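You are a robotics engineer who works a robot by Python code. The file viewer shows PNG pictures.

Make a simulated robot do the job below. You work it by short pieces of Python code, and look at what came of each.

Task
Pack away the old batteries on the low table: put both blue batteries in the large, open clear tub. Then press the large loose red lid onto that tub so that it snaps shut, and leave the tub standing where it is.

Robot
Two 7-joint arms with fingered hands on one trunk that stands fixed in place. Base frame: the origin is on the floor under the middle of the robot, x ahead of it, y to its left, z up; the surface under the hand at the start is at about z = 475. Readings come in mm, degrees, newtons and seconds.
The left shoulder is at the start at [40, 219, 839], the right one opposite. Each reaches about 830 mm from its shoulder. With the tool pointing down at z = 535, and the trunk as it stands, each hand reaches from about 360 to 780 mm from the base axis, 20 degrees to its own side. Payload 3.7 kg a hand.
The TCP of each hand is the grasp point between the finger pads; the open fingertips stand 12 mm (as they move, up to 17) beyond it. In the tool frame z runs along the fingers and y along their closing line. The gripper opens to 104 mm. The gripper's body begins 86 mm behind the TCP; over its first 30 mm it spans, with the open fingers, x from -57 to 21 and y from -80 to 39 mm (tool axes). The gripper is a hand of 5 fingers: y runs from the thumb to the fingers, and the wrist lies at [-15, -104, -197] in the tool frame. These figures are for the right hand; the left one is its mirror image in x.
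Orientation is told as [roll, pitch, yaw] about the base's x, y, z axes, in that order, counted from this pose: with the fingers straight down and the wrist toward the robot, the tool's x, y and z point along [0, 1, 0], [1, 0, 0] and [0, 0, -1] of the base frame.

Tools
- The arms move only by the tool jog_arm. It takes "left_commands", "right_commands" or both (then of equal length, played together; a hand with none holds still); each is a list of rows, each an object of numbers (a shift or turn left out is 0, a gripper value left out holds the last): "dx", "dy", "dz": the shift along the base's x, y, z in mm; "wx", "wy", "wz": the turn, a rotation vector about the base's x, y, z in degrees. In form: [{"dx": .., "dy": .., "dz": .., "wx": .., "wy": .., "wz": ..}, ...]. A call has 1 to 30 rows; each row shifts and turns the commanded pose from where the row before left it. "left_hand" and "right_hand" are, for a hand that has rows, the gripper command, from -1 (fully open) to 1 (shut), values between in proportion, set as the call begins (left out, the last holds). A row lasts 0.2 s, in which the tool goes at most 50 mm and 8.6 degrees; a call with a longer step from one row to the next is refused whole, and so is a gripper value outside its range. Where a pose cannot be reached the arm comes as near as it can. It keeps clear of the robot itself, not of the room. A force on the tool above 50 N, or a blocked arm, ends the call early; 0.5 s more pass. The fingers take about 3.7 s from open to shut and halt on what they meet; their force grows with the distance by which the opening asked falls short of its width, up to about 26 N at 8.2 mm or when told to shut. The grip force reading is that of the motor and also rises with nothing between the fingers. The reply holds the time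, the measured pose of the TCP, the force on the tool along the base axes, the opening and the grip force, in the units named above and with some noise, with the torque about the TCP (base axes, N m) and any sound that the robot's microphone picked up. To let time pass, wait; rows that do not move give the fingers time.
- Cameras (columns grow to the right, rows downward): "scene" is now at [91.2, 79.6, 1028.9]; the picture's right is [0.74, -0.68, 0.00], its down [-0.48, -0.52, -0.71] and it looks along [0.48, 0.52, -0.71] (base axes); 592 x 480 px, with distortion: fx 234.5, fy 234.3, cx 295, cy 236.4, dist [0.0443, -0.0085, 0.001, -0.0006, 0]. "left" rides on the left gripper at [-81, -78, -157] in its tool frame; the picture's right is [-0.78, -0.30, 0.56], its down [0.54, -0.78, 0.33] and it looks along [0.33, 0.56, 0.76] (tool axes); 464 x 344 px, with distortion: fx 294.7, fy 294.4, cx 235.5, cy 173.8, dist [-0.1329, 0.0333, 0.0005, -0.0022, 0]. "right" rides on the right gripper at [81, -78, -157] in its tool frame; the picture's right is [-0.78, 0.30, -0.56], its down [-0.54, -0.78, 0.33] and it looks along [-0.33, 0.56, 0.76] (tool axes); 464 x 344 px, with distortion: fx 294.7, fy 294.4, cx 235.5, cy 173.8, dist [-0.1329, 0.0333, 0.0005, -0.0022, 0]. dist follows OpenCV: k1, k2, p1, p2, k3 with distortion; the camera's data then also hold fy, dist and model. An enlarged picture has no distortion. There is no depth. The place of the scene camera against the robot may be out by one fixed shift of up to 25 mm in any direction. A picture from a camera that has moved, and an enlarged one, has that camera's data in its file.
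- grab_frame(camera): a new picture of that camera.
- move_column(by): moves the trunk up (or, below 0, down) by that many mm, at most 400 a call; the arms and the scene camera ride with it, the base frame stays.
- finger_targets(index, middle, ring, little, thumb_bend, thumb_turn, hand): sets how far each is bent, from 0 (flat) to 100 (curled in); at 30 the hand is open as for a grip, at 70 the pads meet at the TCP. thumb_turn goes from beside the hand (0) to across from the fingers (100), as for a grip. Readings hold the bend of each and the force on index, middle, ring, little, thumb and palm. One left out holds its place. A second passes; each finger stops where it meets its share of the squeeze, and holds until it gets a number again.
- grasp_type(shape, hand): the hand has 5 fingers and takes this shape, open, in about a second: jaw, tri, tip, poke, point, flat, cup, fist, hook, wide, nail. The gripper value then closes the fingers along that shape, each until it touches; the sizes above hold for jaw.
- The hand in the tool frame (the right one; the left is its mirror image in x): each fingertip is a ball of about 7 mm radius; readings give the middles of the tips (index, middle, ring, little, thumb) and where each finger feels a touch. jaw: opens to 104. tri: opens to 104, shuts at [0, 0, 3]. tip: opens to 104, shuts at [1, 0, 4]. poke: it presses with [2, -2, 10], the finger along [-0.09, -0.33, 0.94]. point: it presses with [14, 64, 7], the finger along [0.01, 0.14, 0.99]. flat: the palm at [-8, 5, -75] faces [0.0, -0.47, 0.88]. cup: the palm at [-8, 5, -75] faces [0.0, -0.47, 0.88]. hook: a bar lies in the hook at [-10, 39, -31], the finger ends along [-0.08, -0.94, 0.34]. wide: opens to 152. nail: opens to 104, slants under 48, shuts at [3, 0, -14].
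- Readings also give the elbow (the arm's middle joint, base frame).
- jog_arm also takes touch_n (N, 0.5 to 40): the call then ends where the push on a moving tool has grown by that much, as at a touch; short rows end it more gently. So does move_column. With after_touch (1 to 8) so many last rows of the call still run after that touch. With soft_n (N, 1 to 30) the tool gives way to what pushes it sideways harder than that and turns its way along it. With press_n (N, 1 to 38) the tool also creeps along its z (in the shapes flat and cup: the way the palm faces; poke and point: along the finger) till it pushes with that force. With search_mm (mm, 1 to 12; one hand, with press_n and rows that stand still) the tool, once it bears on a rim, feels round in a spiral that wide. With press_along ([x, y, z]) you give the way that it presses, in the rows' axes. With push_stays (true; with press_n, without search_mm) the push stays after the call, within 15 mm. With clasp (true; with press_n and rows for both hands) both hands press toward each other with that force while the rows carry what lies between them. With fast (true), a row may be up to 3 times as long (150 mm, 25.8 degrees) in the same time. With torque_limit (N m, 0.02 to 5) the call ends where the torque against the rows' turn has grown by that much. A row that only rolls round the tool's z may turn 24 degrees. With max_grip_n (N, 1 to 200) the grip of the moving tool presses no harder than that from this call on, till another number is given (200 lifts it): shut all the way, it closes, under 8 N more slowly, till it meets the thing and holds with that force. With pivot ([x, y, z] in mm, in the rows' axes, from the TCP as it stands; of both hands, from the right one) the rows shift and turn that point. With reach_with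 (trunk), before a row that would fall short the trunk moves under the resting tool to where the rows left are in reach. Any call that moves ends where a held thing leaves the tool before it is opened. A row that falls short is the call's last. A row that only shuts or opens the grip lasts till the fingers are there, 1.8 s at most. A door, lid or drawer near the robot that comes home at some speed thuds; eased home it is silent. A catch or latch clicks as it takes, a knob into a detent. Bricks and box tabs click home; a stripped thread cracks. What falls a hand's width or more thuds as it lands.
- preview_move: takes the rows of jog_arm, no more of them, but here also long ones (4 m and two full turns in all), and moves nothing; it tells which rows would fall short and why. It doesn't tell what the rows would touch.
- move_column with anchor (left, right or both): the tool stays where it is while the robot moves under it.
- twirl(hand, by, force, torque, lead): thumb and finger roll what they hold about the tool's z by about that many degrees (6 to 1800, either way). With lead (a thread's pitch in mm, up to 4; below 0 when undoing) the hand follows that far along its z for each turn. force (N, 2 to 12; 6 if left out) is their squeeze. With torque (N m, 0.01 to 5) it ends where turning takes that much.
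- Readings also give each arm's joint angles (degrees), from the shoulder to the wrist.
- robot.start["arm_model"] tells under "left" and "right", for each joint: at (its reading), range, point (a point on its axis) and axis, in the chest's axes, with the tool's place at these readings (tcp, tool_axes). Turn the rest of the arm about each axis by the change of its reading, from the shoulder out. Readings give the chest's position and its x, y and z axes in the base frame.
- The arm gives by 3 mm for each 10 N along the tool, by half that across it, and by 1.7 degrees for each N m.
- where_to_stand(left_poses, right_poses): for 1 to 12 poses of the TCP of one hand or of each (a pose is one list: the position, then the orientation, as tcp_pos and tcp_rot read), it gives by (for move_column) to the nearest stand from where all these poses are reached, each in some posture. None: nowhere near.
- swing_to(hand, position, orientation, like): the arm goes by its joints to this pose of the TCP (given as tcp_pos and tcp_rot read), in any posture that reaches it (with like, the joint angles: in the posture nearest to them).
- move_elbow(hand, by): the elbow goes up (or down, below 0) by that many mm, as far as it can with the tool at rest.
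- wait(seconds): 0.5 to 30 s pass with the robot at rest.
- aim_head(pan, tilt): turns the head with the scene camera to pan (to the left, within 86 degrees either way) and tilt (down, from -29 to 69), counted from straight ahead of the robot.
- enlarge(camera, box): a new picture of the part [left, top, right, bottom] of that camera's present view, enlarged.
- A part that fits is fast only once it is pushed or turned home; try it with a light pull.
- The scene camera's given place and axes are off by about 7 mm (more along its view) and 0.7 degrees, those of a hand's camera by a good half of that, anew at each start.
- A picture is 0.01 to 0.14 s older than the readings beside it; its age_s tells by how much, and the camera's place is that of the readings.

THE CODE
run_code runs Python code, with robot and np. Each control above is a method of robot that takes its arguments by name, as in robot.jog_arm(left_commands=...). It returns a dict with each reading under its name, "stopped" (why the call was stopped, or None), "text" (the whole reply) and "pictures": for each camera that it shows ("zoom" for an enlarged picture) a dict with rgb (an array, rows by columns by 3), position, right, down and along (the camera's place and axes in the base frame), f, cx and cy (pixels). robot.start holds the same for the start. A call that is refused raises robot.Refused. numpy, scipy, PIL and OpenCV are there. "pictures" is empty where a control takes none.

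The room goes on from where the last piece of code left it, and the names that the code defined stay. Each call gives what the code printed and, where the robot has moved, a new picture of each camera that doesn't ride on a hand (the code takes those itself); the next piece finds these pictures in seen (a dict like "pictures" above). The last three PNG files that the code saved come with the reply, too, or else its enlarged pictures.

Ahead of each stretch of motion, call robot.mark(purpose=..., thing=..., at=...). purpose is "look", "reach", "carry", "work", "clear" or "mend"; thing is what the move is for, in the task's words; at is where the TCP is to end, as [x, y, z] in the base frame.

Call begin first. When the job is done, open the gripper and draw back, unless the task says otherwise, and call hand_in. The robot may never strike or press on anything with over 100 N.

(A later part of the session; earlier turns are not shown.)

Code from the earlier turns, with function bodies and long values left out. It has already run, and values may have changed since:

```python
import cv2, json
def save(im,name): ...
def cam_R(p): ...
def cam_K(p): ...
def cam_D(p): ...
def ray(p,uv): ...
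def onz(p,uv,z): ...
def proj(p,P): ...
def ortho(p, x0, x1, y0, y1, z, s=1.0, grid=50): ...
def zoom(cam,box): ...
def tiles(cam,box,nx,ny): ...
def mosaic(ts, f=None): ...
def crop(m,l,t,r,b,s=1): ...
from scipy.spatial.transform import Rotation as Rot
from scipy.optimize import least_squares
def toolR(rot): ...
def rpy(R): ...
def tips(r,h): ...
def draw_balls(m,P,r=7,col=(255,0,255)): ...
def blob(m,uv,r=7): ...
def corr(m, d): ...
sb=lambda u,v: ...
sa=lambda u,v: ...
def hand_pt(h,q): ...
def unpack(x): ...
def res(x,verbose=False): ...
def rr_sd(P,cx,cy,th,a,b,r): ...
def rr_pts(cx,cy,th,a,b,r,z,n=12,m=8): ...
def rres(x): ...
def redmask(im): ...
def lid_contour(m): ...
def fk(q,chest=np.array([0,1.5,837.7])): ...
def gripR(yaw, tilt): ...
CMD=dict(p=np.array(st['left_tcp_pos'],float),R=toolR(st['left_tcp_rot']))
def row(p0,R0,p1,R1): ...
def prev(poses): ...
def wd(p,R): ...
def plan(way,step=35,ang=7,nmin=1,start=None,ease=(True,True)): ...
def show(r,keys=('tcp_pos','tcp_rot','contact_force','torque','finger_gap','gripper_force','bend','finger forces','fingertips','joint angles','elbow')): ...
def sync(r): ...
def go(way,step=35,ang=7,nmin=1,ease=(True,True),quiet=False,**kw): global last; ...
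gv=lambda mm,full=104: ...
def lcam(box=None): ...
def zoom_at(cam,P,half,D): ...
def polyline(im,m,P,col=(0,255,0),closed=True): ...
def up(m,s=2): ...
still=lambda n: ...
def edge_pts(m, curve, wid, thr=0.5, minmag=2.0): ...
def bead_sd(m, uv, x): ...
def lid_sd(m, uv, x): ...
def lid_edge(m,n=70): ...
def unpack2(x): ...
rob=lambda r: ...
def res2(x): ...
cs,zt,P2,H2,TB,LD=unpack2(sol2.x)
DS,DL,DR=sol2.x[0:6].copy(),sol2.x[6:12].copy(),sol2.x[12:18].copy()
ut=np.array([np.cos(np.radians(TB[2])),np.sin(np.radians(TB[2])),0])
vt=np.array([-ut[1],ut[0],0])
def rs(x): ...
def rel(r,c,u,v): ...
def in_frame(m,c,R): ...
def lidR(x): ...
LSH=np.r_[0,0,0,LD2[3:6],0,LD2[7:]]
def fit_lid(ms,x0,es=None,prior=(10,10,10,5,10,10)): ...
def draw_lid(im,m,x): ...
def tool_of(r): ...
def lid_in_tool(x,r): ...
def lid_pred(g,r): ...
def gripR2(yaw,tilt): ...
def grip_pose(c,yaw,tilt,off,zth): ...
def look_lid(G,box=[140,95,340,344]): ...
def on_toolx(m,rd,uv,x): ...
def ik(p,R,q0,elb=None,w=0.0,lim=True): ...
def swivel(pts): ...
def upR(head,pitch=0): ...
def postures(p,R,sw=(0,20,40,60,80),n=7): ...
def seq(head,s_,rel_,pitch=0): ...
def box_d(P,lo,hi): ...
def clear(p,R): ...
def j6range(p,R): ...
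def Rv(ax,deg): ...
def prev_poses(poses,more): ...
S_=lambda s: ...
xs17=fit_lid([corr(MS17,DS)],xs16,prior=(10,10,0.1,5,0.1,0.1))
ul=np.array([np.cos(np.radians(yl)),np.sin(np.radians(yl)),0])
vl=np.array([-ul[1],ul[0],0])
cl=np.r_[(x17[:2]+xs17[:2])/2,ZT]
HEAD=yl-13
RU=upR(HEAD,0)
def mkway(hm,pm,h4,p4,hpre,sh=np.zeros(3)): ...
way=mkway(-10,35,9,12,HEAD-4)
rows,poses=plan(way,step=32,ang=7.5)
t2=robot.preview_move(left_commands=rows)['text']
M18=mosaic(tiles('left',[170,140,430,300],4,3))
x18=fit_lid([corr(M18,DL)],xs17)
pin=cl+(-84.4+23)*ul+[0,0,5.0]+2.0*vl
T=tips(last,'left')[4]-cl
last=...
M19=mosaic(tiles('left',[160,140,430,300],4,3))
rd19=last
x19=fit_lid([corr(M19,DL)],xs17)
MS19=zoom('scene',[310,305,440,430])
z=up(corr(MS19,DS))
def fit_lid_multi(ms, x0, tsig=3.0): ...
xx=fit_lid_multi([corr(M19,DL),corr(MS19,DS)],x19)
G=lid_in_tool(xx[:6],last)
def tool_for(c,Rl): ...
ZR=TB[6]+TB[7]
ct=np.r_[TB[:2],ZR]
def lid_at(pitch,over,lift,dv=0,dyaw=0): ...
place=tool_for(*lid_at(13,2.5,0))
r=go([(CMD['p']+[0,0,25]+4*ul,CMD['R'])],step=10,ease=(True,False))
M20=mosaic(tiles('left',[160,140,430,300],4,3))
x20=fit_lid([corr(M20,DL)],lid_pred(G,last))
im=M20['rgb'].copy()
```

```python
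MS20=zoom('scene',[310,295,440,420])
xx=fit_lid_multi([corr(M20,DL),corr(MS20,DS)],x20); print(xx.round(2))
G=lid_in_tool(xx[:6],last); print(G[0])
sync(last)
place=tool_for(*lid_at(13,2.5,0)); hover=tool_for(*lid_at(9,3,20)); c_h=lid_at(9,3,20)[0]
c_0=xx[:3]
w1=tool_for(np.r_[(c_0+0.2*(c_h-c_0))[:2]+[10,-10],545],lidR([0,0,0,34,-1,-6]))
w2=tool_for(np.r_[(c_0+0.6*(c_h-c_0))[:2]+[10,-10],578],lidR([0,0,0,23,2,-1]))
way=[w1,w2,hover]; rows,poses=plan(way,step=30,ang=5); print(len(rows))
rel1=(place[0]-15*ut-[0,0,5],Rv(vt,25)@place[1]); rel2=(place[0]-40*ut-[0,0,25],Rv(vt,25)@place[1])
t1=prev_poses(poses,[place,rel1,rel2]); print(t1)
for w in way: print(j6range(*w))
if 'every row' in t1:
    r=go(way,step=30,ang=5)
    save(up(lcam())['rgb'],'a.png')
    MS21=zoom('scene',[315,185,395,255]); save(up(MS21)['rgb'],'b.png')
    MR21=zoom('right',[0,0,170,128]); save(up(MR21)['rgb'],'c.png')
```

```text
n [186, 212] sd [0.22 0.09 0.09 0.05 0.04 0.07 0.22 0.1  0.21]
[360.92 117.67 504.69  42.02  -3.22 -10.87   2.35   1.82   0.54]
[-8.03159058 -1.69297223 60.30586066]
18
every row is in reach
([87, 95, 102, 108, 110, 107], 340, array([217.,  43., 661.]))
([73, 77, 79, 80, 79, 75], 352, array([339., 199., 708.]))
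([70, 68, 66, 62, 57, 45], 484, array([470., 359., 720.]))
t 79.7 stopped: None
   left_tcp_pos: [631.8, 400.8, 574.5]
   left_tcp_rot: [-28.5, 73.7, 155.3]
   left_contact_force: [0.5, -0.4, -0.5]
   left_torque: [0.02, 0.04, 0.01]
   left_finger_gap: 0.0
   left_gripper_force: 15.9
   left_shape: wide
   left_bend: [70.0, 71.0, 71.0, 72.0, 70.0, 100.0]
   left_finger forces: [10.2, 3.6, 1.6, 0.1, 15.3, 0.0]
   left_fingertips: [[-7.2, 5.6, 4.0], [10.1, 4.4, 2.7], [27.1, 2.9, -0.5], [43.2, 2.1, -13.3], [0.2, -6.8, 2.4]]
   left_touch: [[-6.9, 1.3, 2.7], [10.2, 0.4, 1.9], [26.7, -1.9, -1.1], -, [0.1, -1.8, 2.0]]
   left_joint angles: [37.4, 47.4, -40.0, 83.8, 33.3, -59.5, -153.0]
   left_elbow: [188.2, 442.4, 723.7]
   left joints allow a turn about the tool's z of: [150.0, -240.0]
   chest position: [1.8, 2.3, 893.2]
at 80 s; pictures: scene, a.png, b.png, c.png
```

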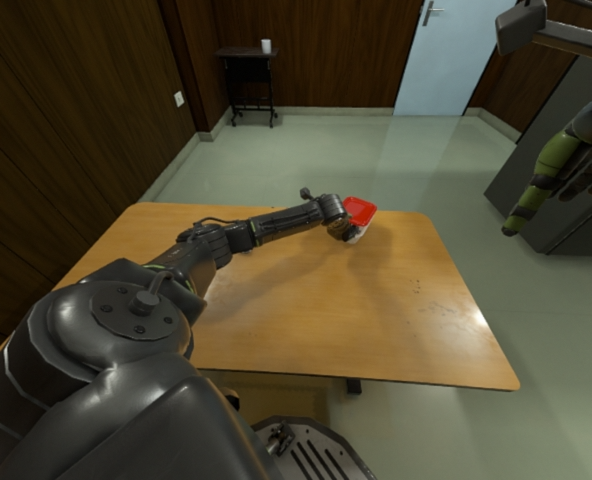

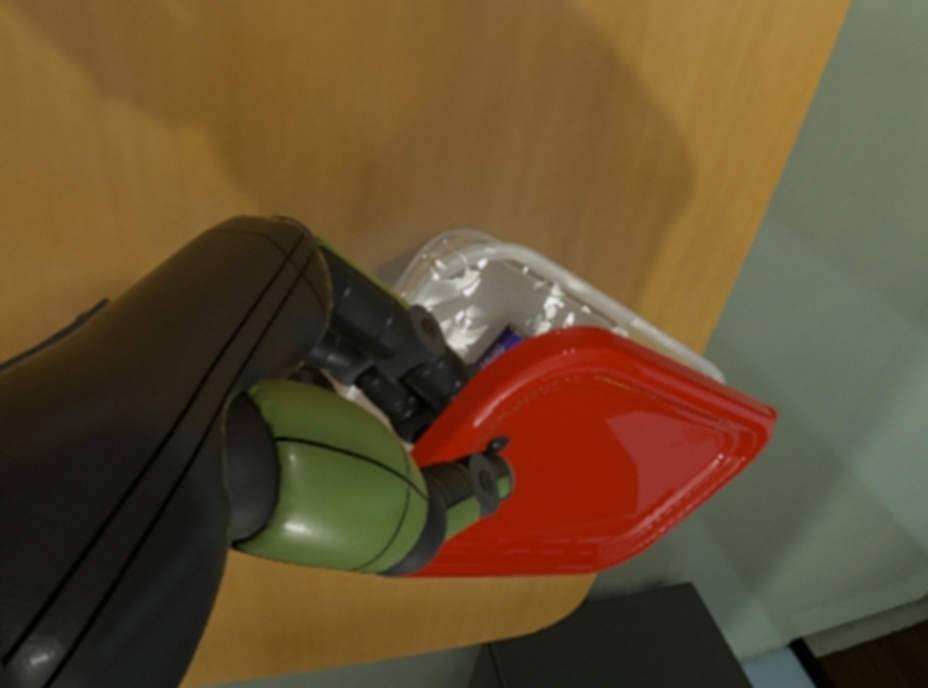

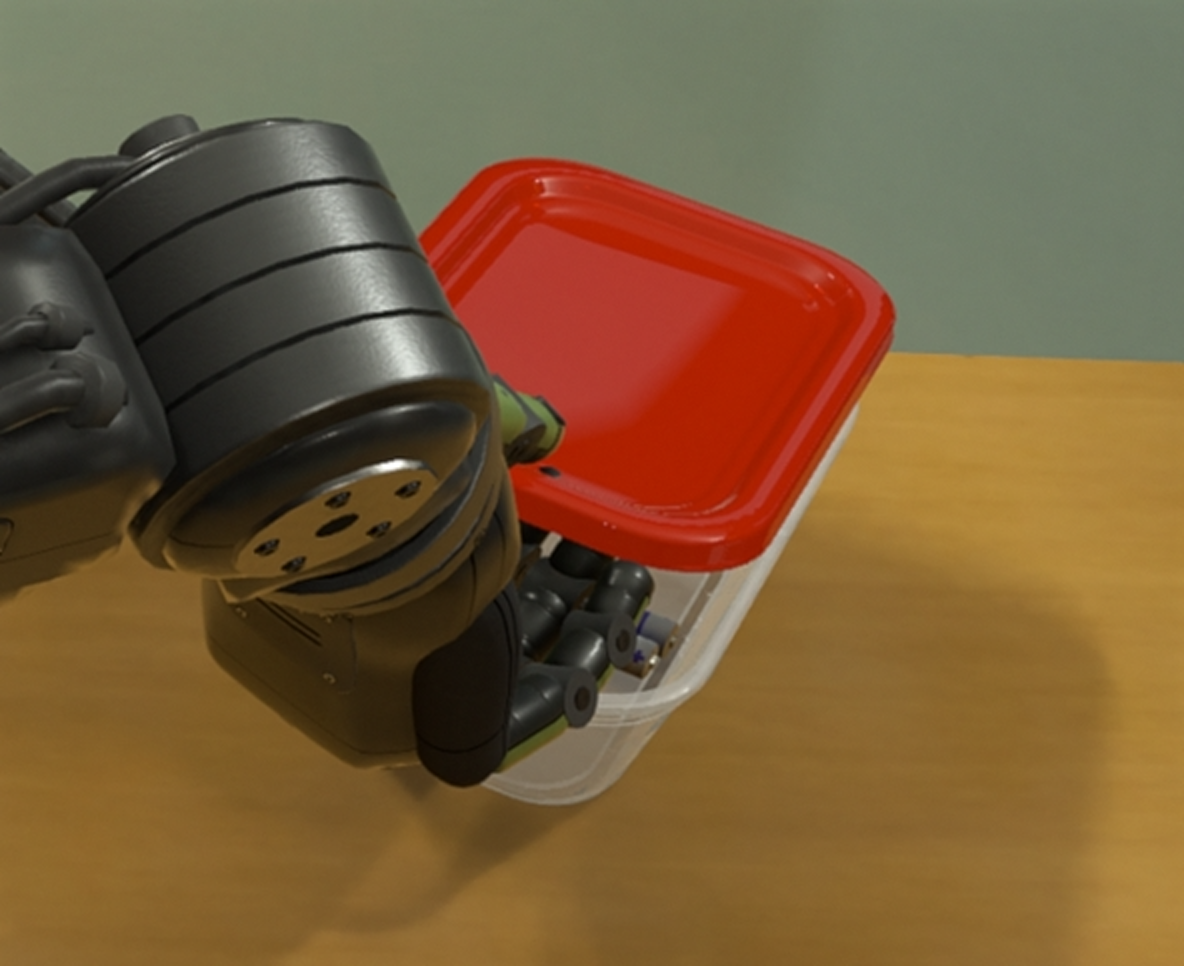

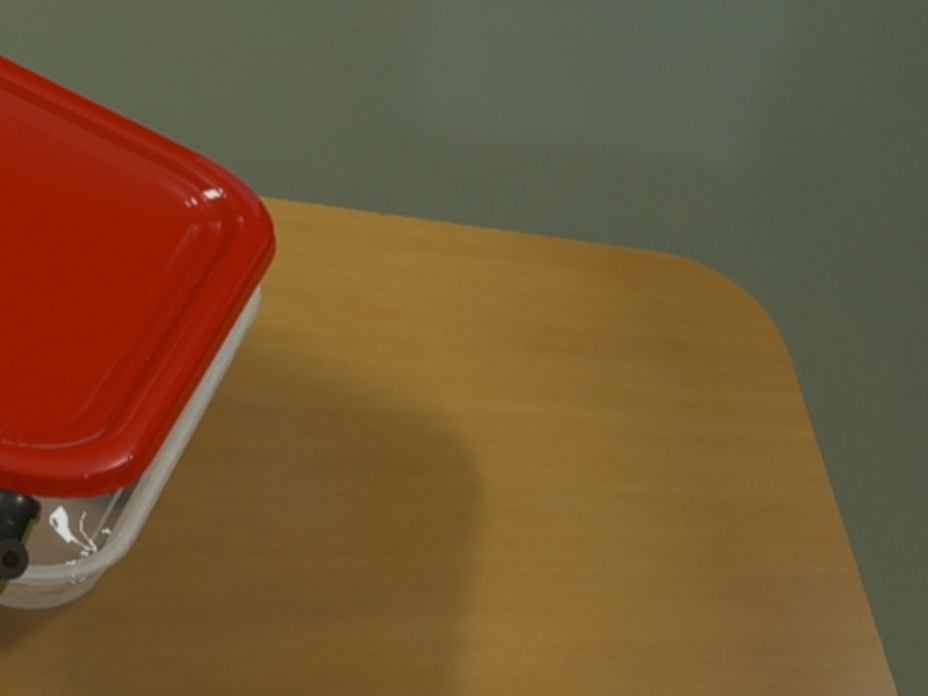

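```python
def rim_curve(tb,n=8,m=12): return rr_pts(tb[0],tb[1],tb[2],tb[3]+tb[7]*1.2,tb[4]+tb[7]*1.1,tb[5]+tb[7],tb[6],n,m)
def rim_edge(z,w,tb=None):
    tb=TB if tb is None else tb
    e,_=edge_pts(z,rim_curve(tb),w)
    if len(e)==0: return np.zeros((0,2))
    red=cv2.dilate(redmask(z['rgb']),np.ones((7,7),np.uint8))
    return e[red[e[:,1].astype(int),e[:,0].astype(int)]==0]
def rel_lid(x):
    Rl=lidR(x); out={}
    for n,q in (('centre',[0,0,6]),('far',[TB[3],0,6]),('near',[-TB[3],0,6])):
        T=x[:3]+Rl@np.array(q)-ct; out[n]=np.round([T@ut-q[0],T@vt,T[2]],1).tolist()
    print(out,'dyaw',round(x[3]-TB[2],2),'pitch',round(x[4],2),'roll',round(x[5],2))
def joint_fit(raws,x0,name='a.png'):
    Ds=dict(S=DS,L=DL,R=DR); zs=[corr(m,Ds[k]) for k,m in raws]
    les=[lid_edge(m,200) for m in zs]; res_=[rim_edge(z,dict(S=7,L=18,R=7)[k]) for (k,m),z in zip(raws,zs)]
    n=len(zs); x=np.r_[x0,np.zeros(6*n)]; sig=np.concatenate([[1.5,1.5,1.5,.2,.2,.2] if k=='L' else [1,1,1,.1,.1,.1] for k,m in raws])
    cams=lambda y:[corr(z,y[6+6*i:12+6*i]) for i,z in enumerate(zs)]
    for thr,sg in ((6,1.5),(2,0.5),(0.9,0.3)):
        cc=cams(x); sl_=[e[np.abs(lid_sd(in_frame(m,x[:3],lidR(x)),e,LSH))<thr] for m,e in zip(cc,les)]
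        sr=[e[np.abs(bead_sd(m,e,TB))<thr] if len(e) else e for m,e in zip(cc,res_)]
        def f(y):
            cc=cams(y)
            return np.concatenate([rob(lid_sd(in_frame(m,y[:3],lidR(y)),e,LSH)/sg) for m,e in zip(cc,sl_) if len(e)]+[rob(bead_sd(m,e,TB)/sg) for m,e in zip(cc,sr) if len(e)]+[(y[:6]-x0)/10,y[6:]/sig])
        s=least_squares(f,x); x=s.x
    print('n lid',[len(e) for e in sl_],'rim',[len(e) for e in sr],'sd',np.sqrt(np.diag(np.linalg.inv(s.jac.T@s.jac)))[:6].round(2)); print(x[6:].reshape(-1,6).round(2))
    ims=[]
    for m,e in zip(cams(x),sr):
        im=m['rgb'].copy(); draw_lid(im,m,x); polyline(im,m,rim_curve(TB),(0,128,255))
        for q in e: cv2.circle(im,tuple(np.round(q).astype(int)),2,(255,0,255),-1)
        ims.append(cv2.resize(im,(int(im.shape[1]*600/im.shape[0]),600),interpolation=cv2.INTER_AREA))
    save(np.hstack(ims)[:,:2000],name); rel_lid(x); return x[:6],cams(x)
M21=mosaic(tiles('left',[140,100,410,300],4,3)); rd21=last
xp=lid_pred(G,last); rel_lid(xp)
x21,cc21=joint_fit([('L',M21),('S',MS21),('R',MR21)],xp)
save(np.clip(255*(M21['rgb']/255.)**0.7,0,255).astype(np.uint8),'b.png')
rel(last,ct,ut,vt)
```

```text
{'centre': [3.4, -1.3, 34.6], 'far': [2.5, -1.6, 22.3], 'near': [4.4, -1.0, 46.9]} dyaw -0.19 pitch 8.82 roll -0.0
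n lid [147, 164, 325] rim [22, 13, 17] sd [0.28 0.11 0.27 0.06 0.06 0.08]
[[ 1.62  2.11  1.98  0.02 -0.   -0.05]
 [-0.12 -0.24 -2.39 -0.01 -0.07  0.08]
 [ 0.11  0.57 -2.25  0.17  0.04  0.05]]
{'centre': [7.2, -0.2, 35.2], 'far': [6.2, 1.1, 22.4], 'near': [8.2, -1.6, 48.1]} dyaw 0.95 pitch 9.2 roll 2.48
[[-52.7  10.   35.5]
 [-57.7  -6.7  34.6]
 [-64.3 -22.7  34.6]
 [-80.  -35.9  36.3]
 [-53.3   0.9  46.8]]
touch [-53.1   9.2  39.9]
touch [-57.6  -7.3  38.7]
touch [-63.7 -23.1  39.4]
touch -
touch [-54.7   2.   42.1]
at 80 s; pictures: a.png, b.png
```

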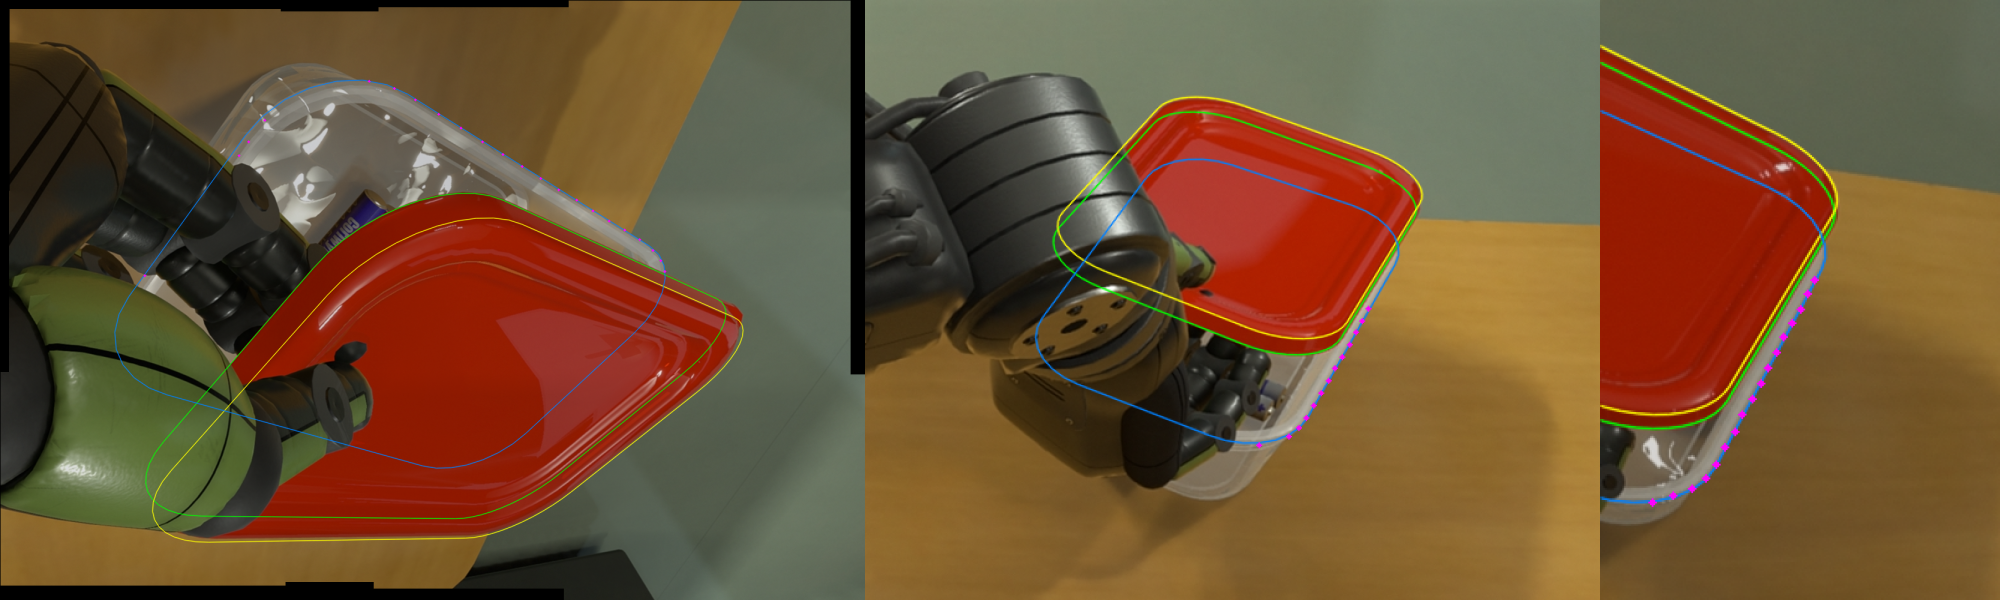

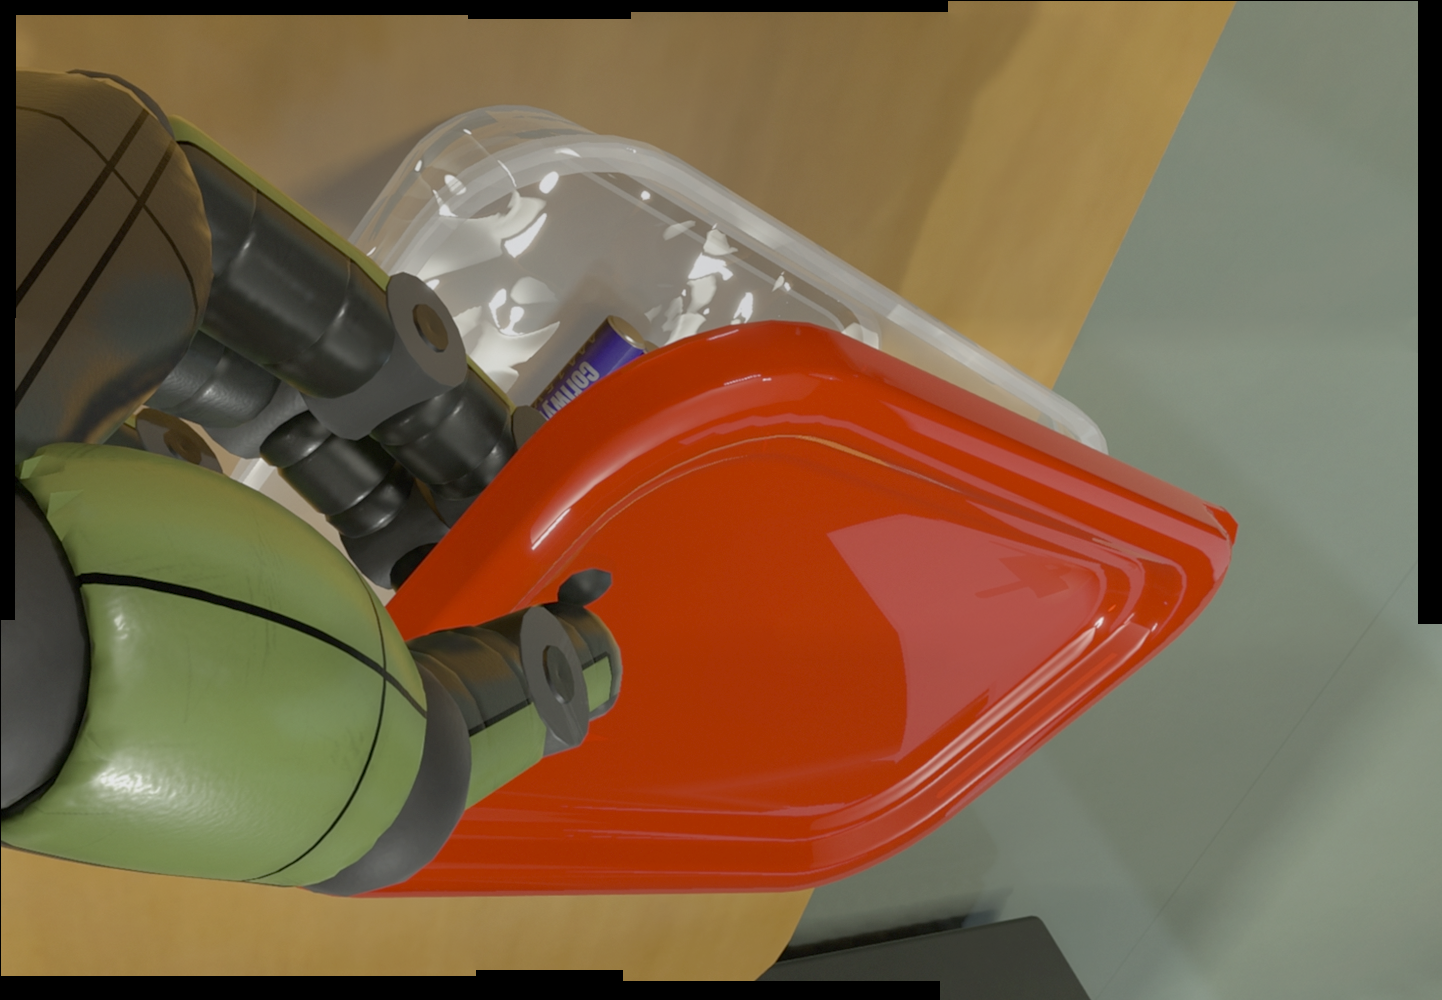

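```python
print(on_toolx(M21,rd21,(430,328),-15.6),on_toolx(M21,rd21,(535,440),-13.2))
G=lid_in_tool(x21,last); sync(last)
place=tool_for(*lid_at(14.5,3,2.0))
for q in ([-7,5.6,4],[-6,16,-8],[-6,26,-33],[27,2.9,-.5],[27,14,-12],[27,24,-36],[43,2,-13],[44,12,-24],[44,20,-45],[46,22,-80]):
    T=place[0]+place[1]@np.array(q)-ct; print(np.round([T@ut,T@vt,T[2]],1))
r=go([place],step=6,ang=2.5); rel(last,ct,ut,vt)
def look3(xp):
    M=mosaic(tiles('left',[140,100,410,300],4,3)); S=zoom('scene',[315,185,395,255]); R=zoom('right',[0,0,170,128])
    x,cc=joint_fit([('L',M),('S',S),('R',R)],xp)
    save(np.clip(255*(M['rgb']/255.)**0.7,0,255).astype(np.uint8),'b.png'); save(up(S)['rgb'],'c.png')
    return x,cc
x22,cc22=look3(lid_pred(G,last)); rd22=last
```

```text
[-15.6  26.5 -31.8] [-13.2  19.1  -8.7]
[-54.1  10.6  27.4]
[-68.5  13.7  21.4]
[-94.5  20.4  20.1]
[-65.8 -21.7  29. ]
[-79.7 -17.7  22.3]
[-104.8  -11.2   20.6]
[-81.  -34.7  32.8]
[-94.3 -31.9  26.9]
[-116.1  -26.3   26.1]
[-149.5  -20.5   35.5]
t 81.2 stopped: None
   left_tcp_pos: [631.8, 402.0, 566.3]
   left_tcp_rot: [-11.4, 70.7, 171.2]
   left_contact_force: [0.7, 1.1, 0.5]
   left_torque: [-0.02, 0.03, 0.01]
   left_finger_gap: 0.0
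   left_gripper_force: 16.2
   left_shape: wide
   left_bend: [70.0, 71.0, 71.0, 72.0, 70.0, 100.0]
   left_finger forces: [10.2, 3.5, 1.7, 0.1, 15.4, 0.1]
   left_fingertips: [[-7.2, 5.6, 4.0], [10.1, 4.4, 2.7], [27.1, 2.9, -0.5], [43.2, 2.1, -13.3], [0.2, -6.8, 2.4]]
   left_touch: [[-7.5, 1.4, 3.1], [9.9, 0.5, 1.9], [26.8, -2.2, -0.2], -, [-0.2, -1.8, 1.6]]
   left_joint angles: [39.5, 47.0, -39.7, 80.0, 41.4, -61.4, -157.8]
   left_elbow: [196.3, 443.4, 729.7]
   left joints allow a turn about the tool's z of: [150.0, -230.0]
   chest position: [1.8, 2.4, 893.2]
[[-52.9  10.8  26.6]
 [-58.   -5.8  27. ]
 [-64.6 -21.8  28.3]
 [-80.1 -34.7  32.2]
 [-52.5   2.3  38.3]]
touch [-52.4  10.7  30.8]
touch [-57.5  -6.   30.9]
touch [-62.7 -22.2  33.1]
touch -
touch [-54.6   3.5  33.9]
n lid [147, 207, 304] rim [14, 14, 14] sd [0.25 0.11 0.27 0.07 0.06 0.08]
[[ 1.    2.03  1.15  0.19  0.02 -0.16]
 [-0.09 -0.75 -0.74 -0.01 -0.03  0.13]
 [ 0.22  0.79 -1.9   0.23  0.02  0.01]]
{'centre': [6.6, 1.0, 21.9], 'far': [4.0, 1.2, 1.5], 'near': [9.3, 0.8, 42.4]} dyaw 0.15 pitch 14.77 roll -0.17
at 81 s; pictures: scene, a.png, b.png, c.png
```

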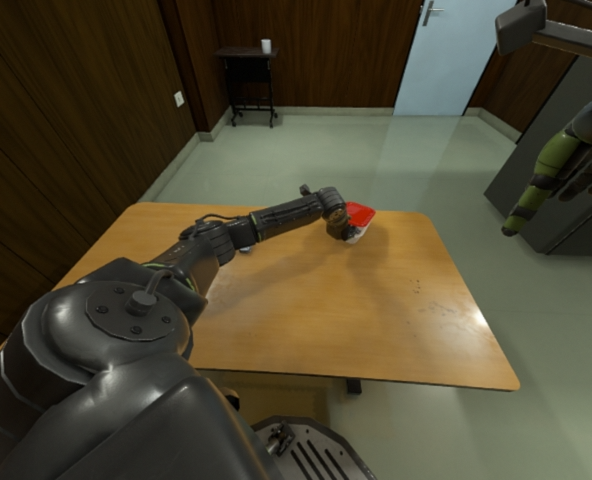

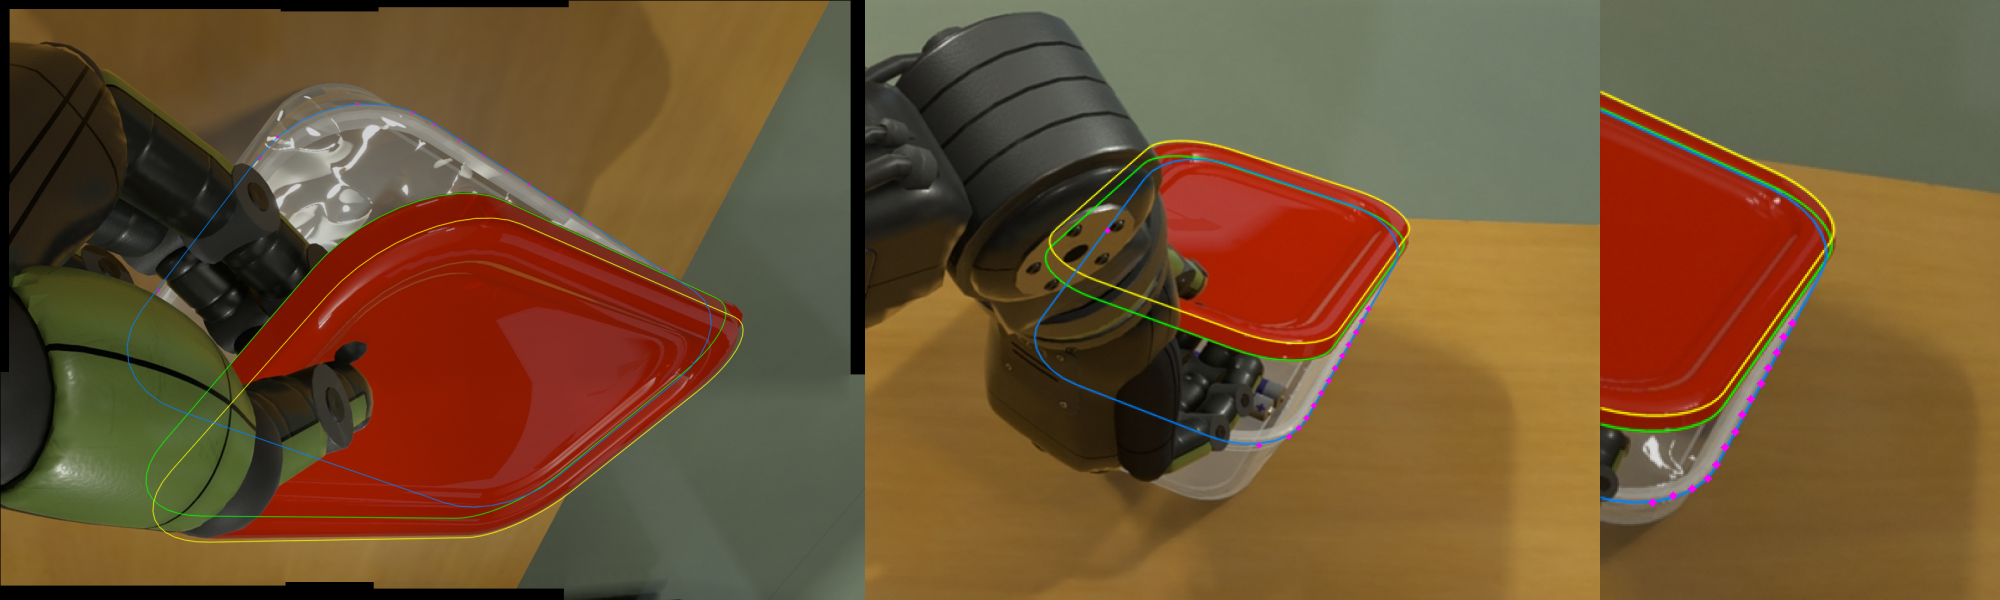

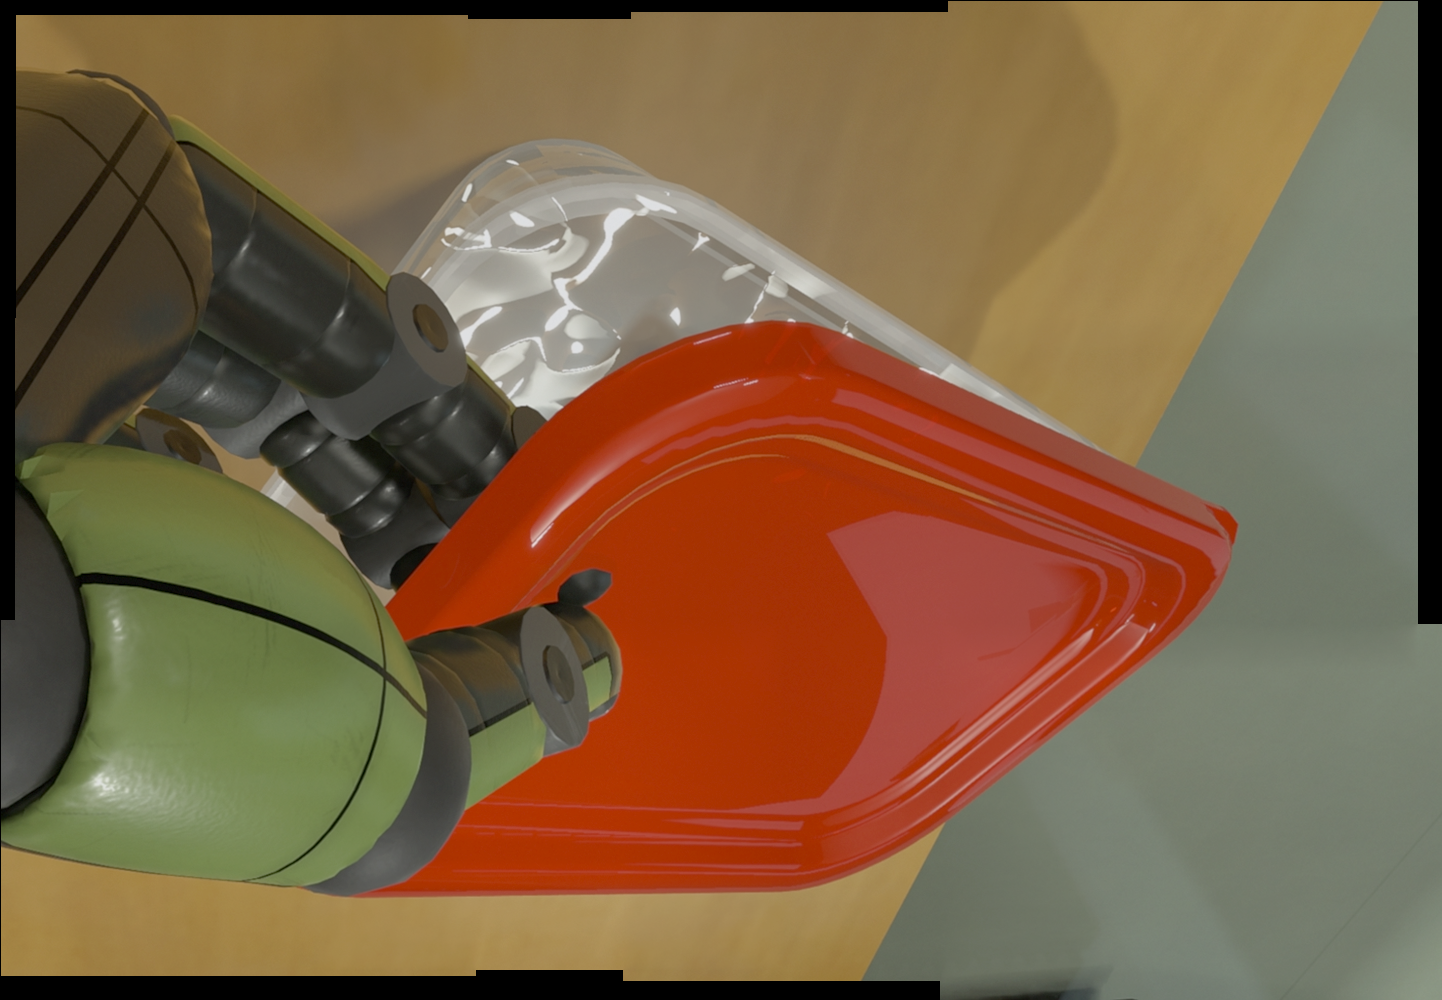

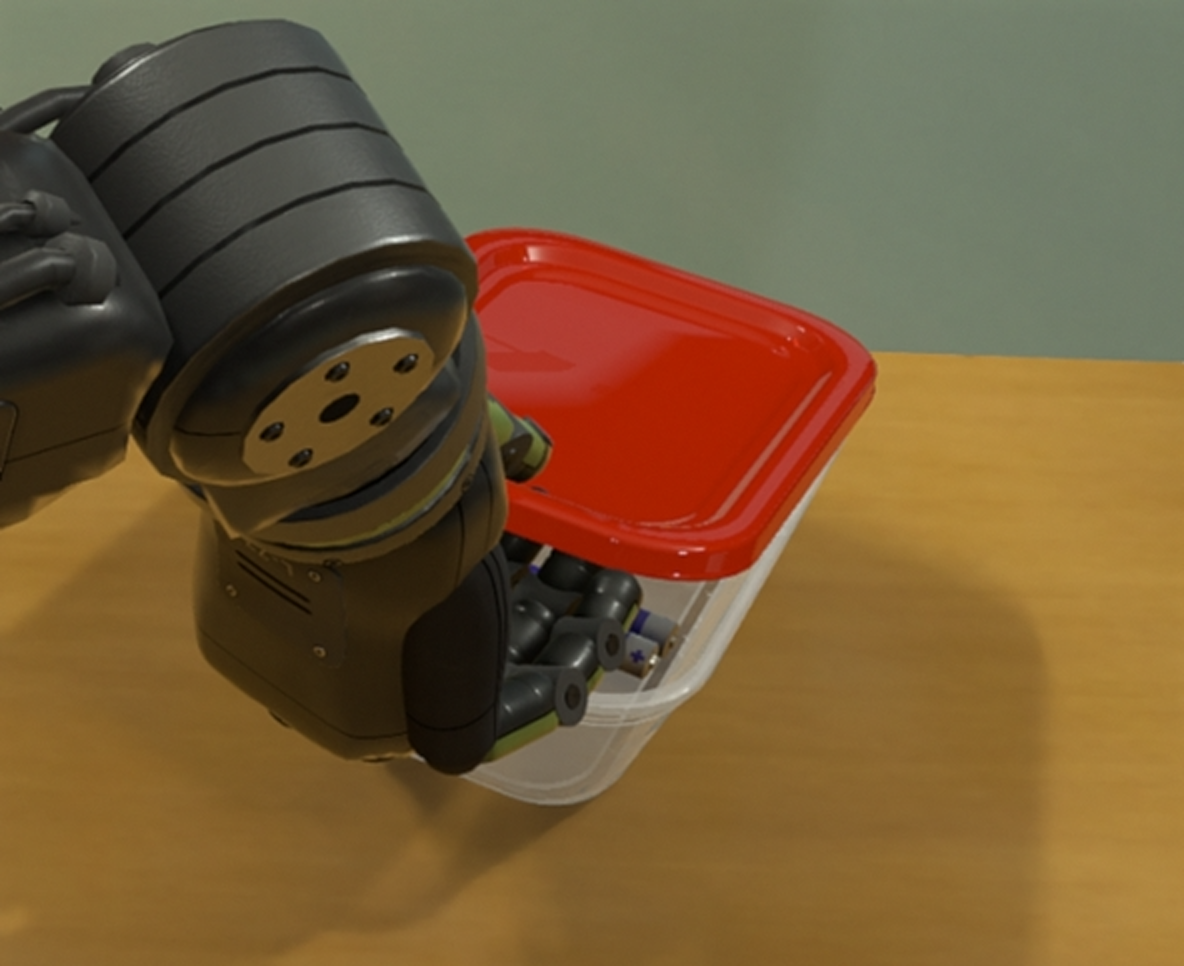

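```python
G=lid_in_tool(x22,last); sync(last)
place=tool_for(*lid_at(12.8,1.0,-1.5))
r=go([place],step=4,ang=2.5); rel(last,ct,ut,vt)
xp=lid_pred(G,last); rel_lid(xp)
x23,cc23=look3(xp); rd23=last
im=cc23[0]['rgb'].copy(); cv2.polylines(im,[lid_contour(cc22[0]).astype(np.int32)],True,(0,255,0),1); save(im,'b.png')
```

```text
t 82.4 stopped: None
   left_tcp_pos: [629.7, 399.7, 559.9]
   left_tcp_rot: [-15.2, 72.1, 167.0]
   left_contact_force: [-0.6, -0.2, 4.1]
   left_torque: [-0.08, 0.09, 0.02]
   left_finger_gap: 0.0
   left_gripper_force: 16.0
   left_shape: wide
   left_bend: [70.0, 71.0, 71.0, 72.0, 70.0, 100.0]
   left_finger forces: [9.6, 9.8, 1.2, 0.0, 16.1, 0.0]
   left_fingertips: [[-7.2, 5.6, 4.0], [9.7, 4.9, 2.7], [27.1, 2.9, -0.5], [43.2, 2.1, -13.3], [0.2, -6.8, 2.4]]
   left_touch: [[-7.2, 1.2, 3.9], [9.9, -1.8, 1.9], [26.9, -3.6, -0.9], -, [-0.1, -3.1, 1.9]]
   left_joint angles: [37.5, 47.4, -39.9, 81.4, 39.1, -58.8, -156.4]
   left_elbow: [191.3, 443.0, 726.9]
   left joints allow a turn about the tool's z of: [150.0, -240.0]
   chest position: [1.3, 2.0, 893.2]
[[-55.3   9.2  20.3]
 [-60.6  -6.9  20. ]
 [-67.4 -23.3  21.5]
 [-83.2 -36.1  24.7]
 [-55.3   0.6  32. ]]
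touch [-54.2   8.6  24.6]
touch [-59.6  -7.9  26.6]
touch [-66.  -24.   27.8]
touch -
touch [-56.7   1.5  28.7]
{'centre': [4.3, -1.2, 17.5], 'far': [2.2, -1.6, -0.5], 'near': [6.3, -0.7, 35.5]} dyaw -0.34 pitch 12.97 roll 0.29
n lid [141, 152, 311] rim [18, 7, 10] sd [0.29 0.11 0.29 0.07 0.06 0.08]
[[ 1.75  1.03  1.82  0.11  0.09 -0.19]
 [ 0.17 -0.87 -1.08 -0.03 -0.04  0.12]
 [ 0.58  0.74 -1.83  0.23  0.02  0.01]]
{'centre': [4.1, -1.0, 17.6], 'far': [2.1, -1.7, -0.3], 'near': [6.1, -0.4, 35.4]} dyaw -0.48 pitch 12.84 roll -0.26
at 82 s; pictures: scene, a.png, c.png, b.png
```

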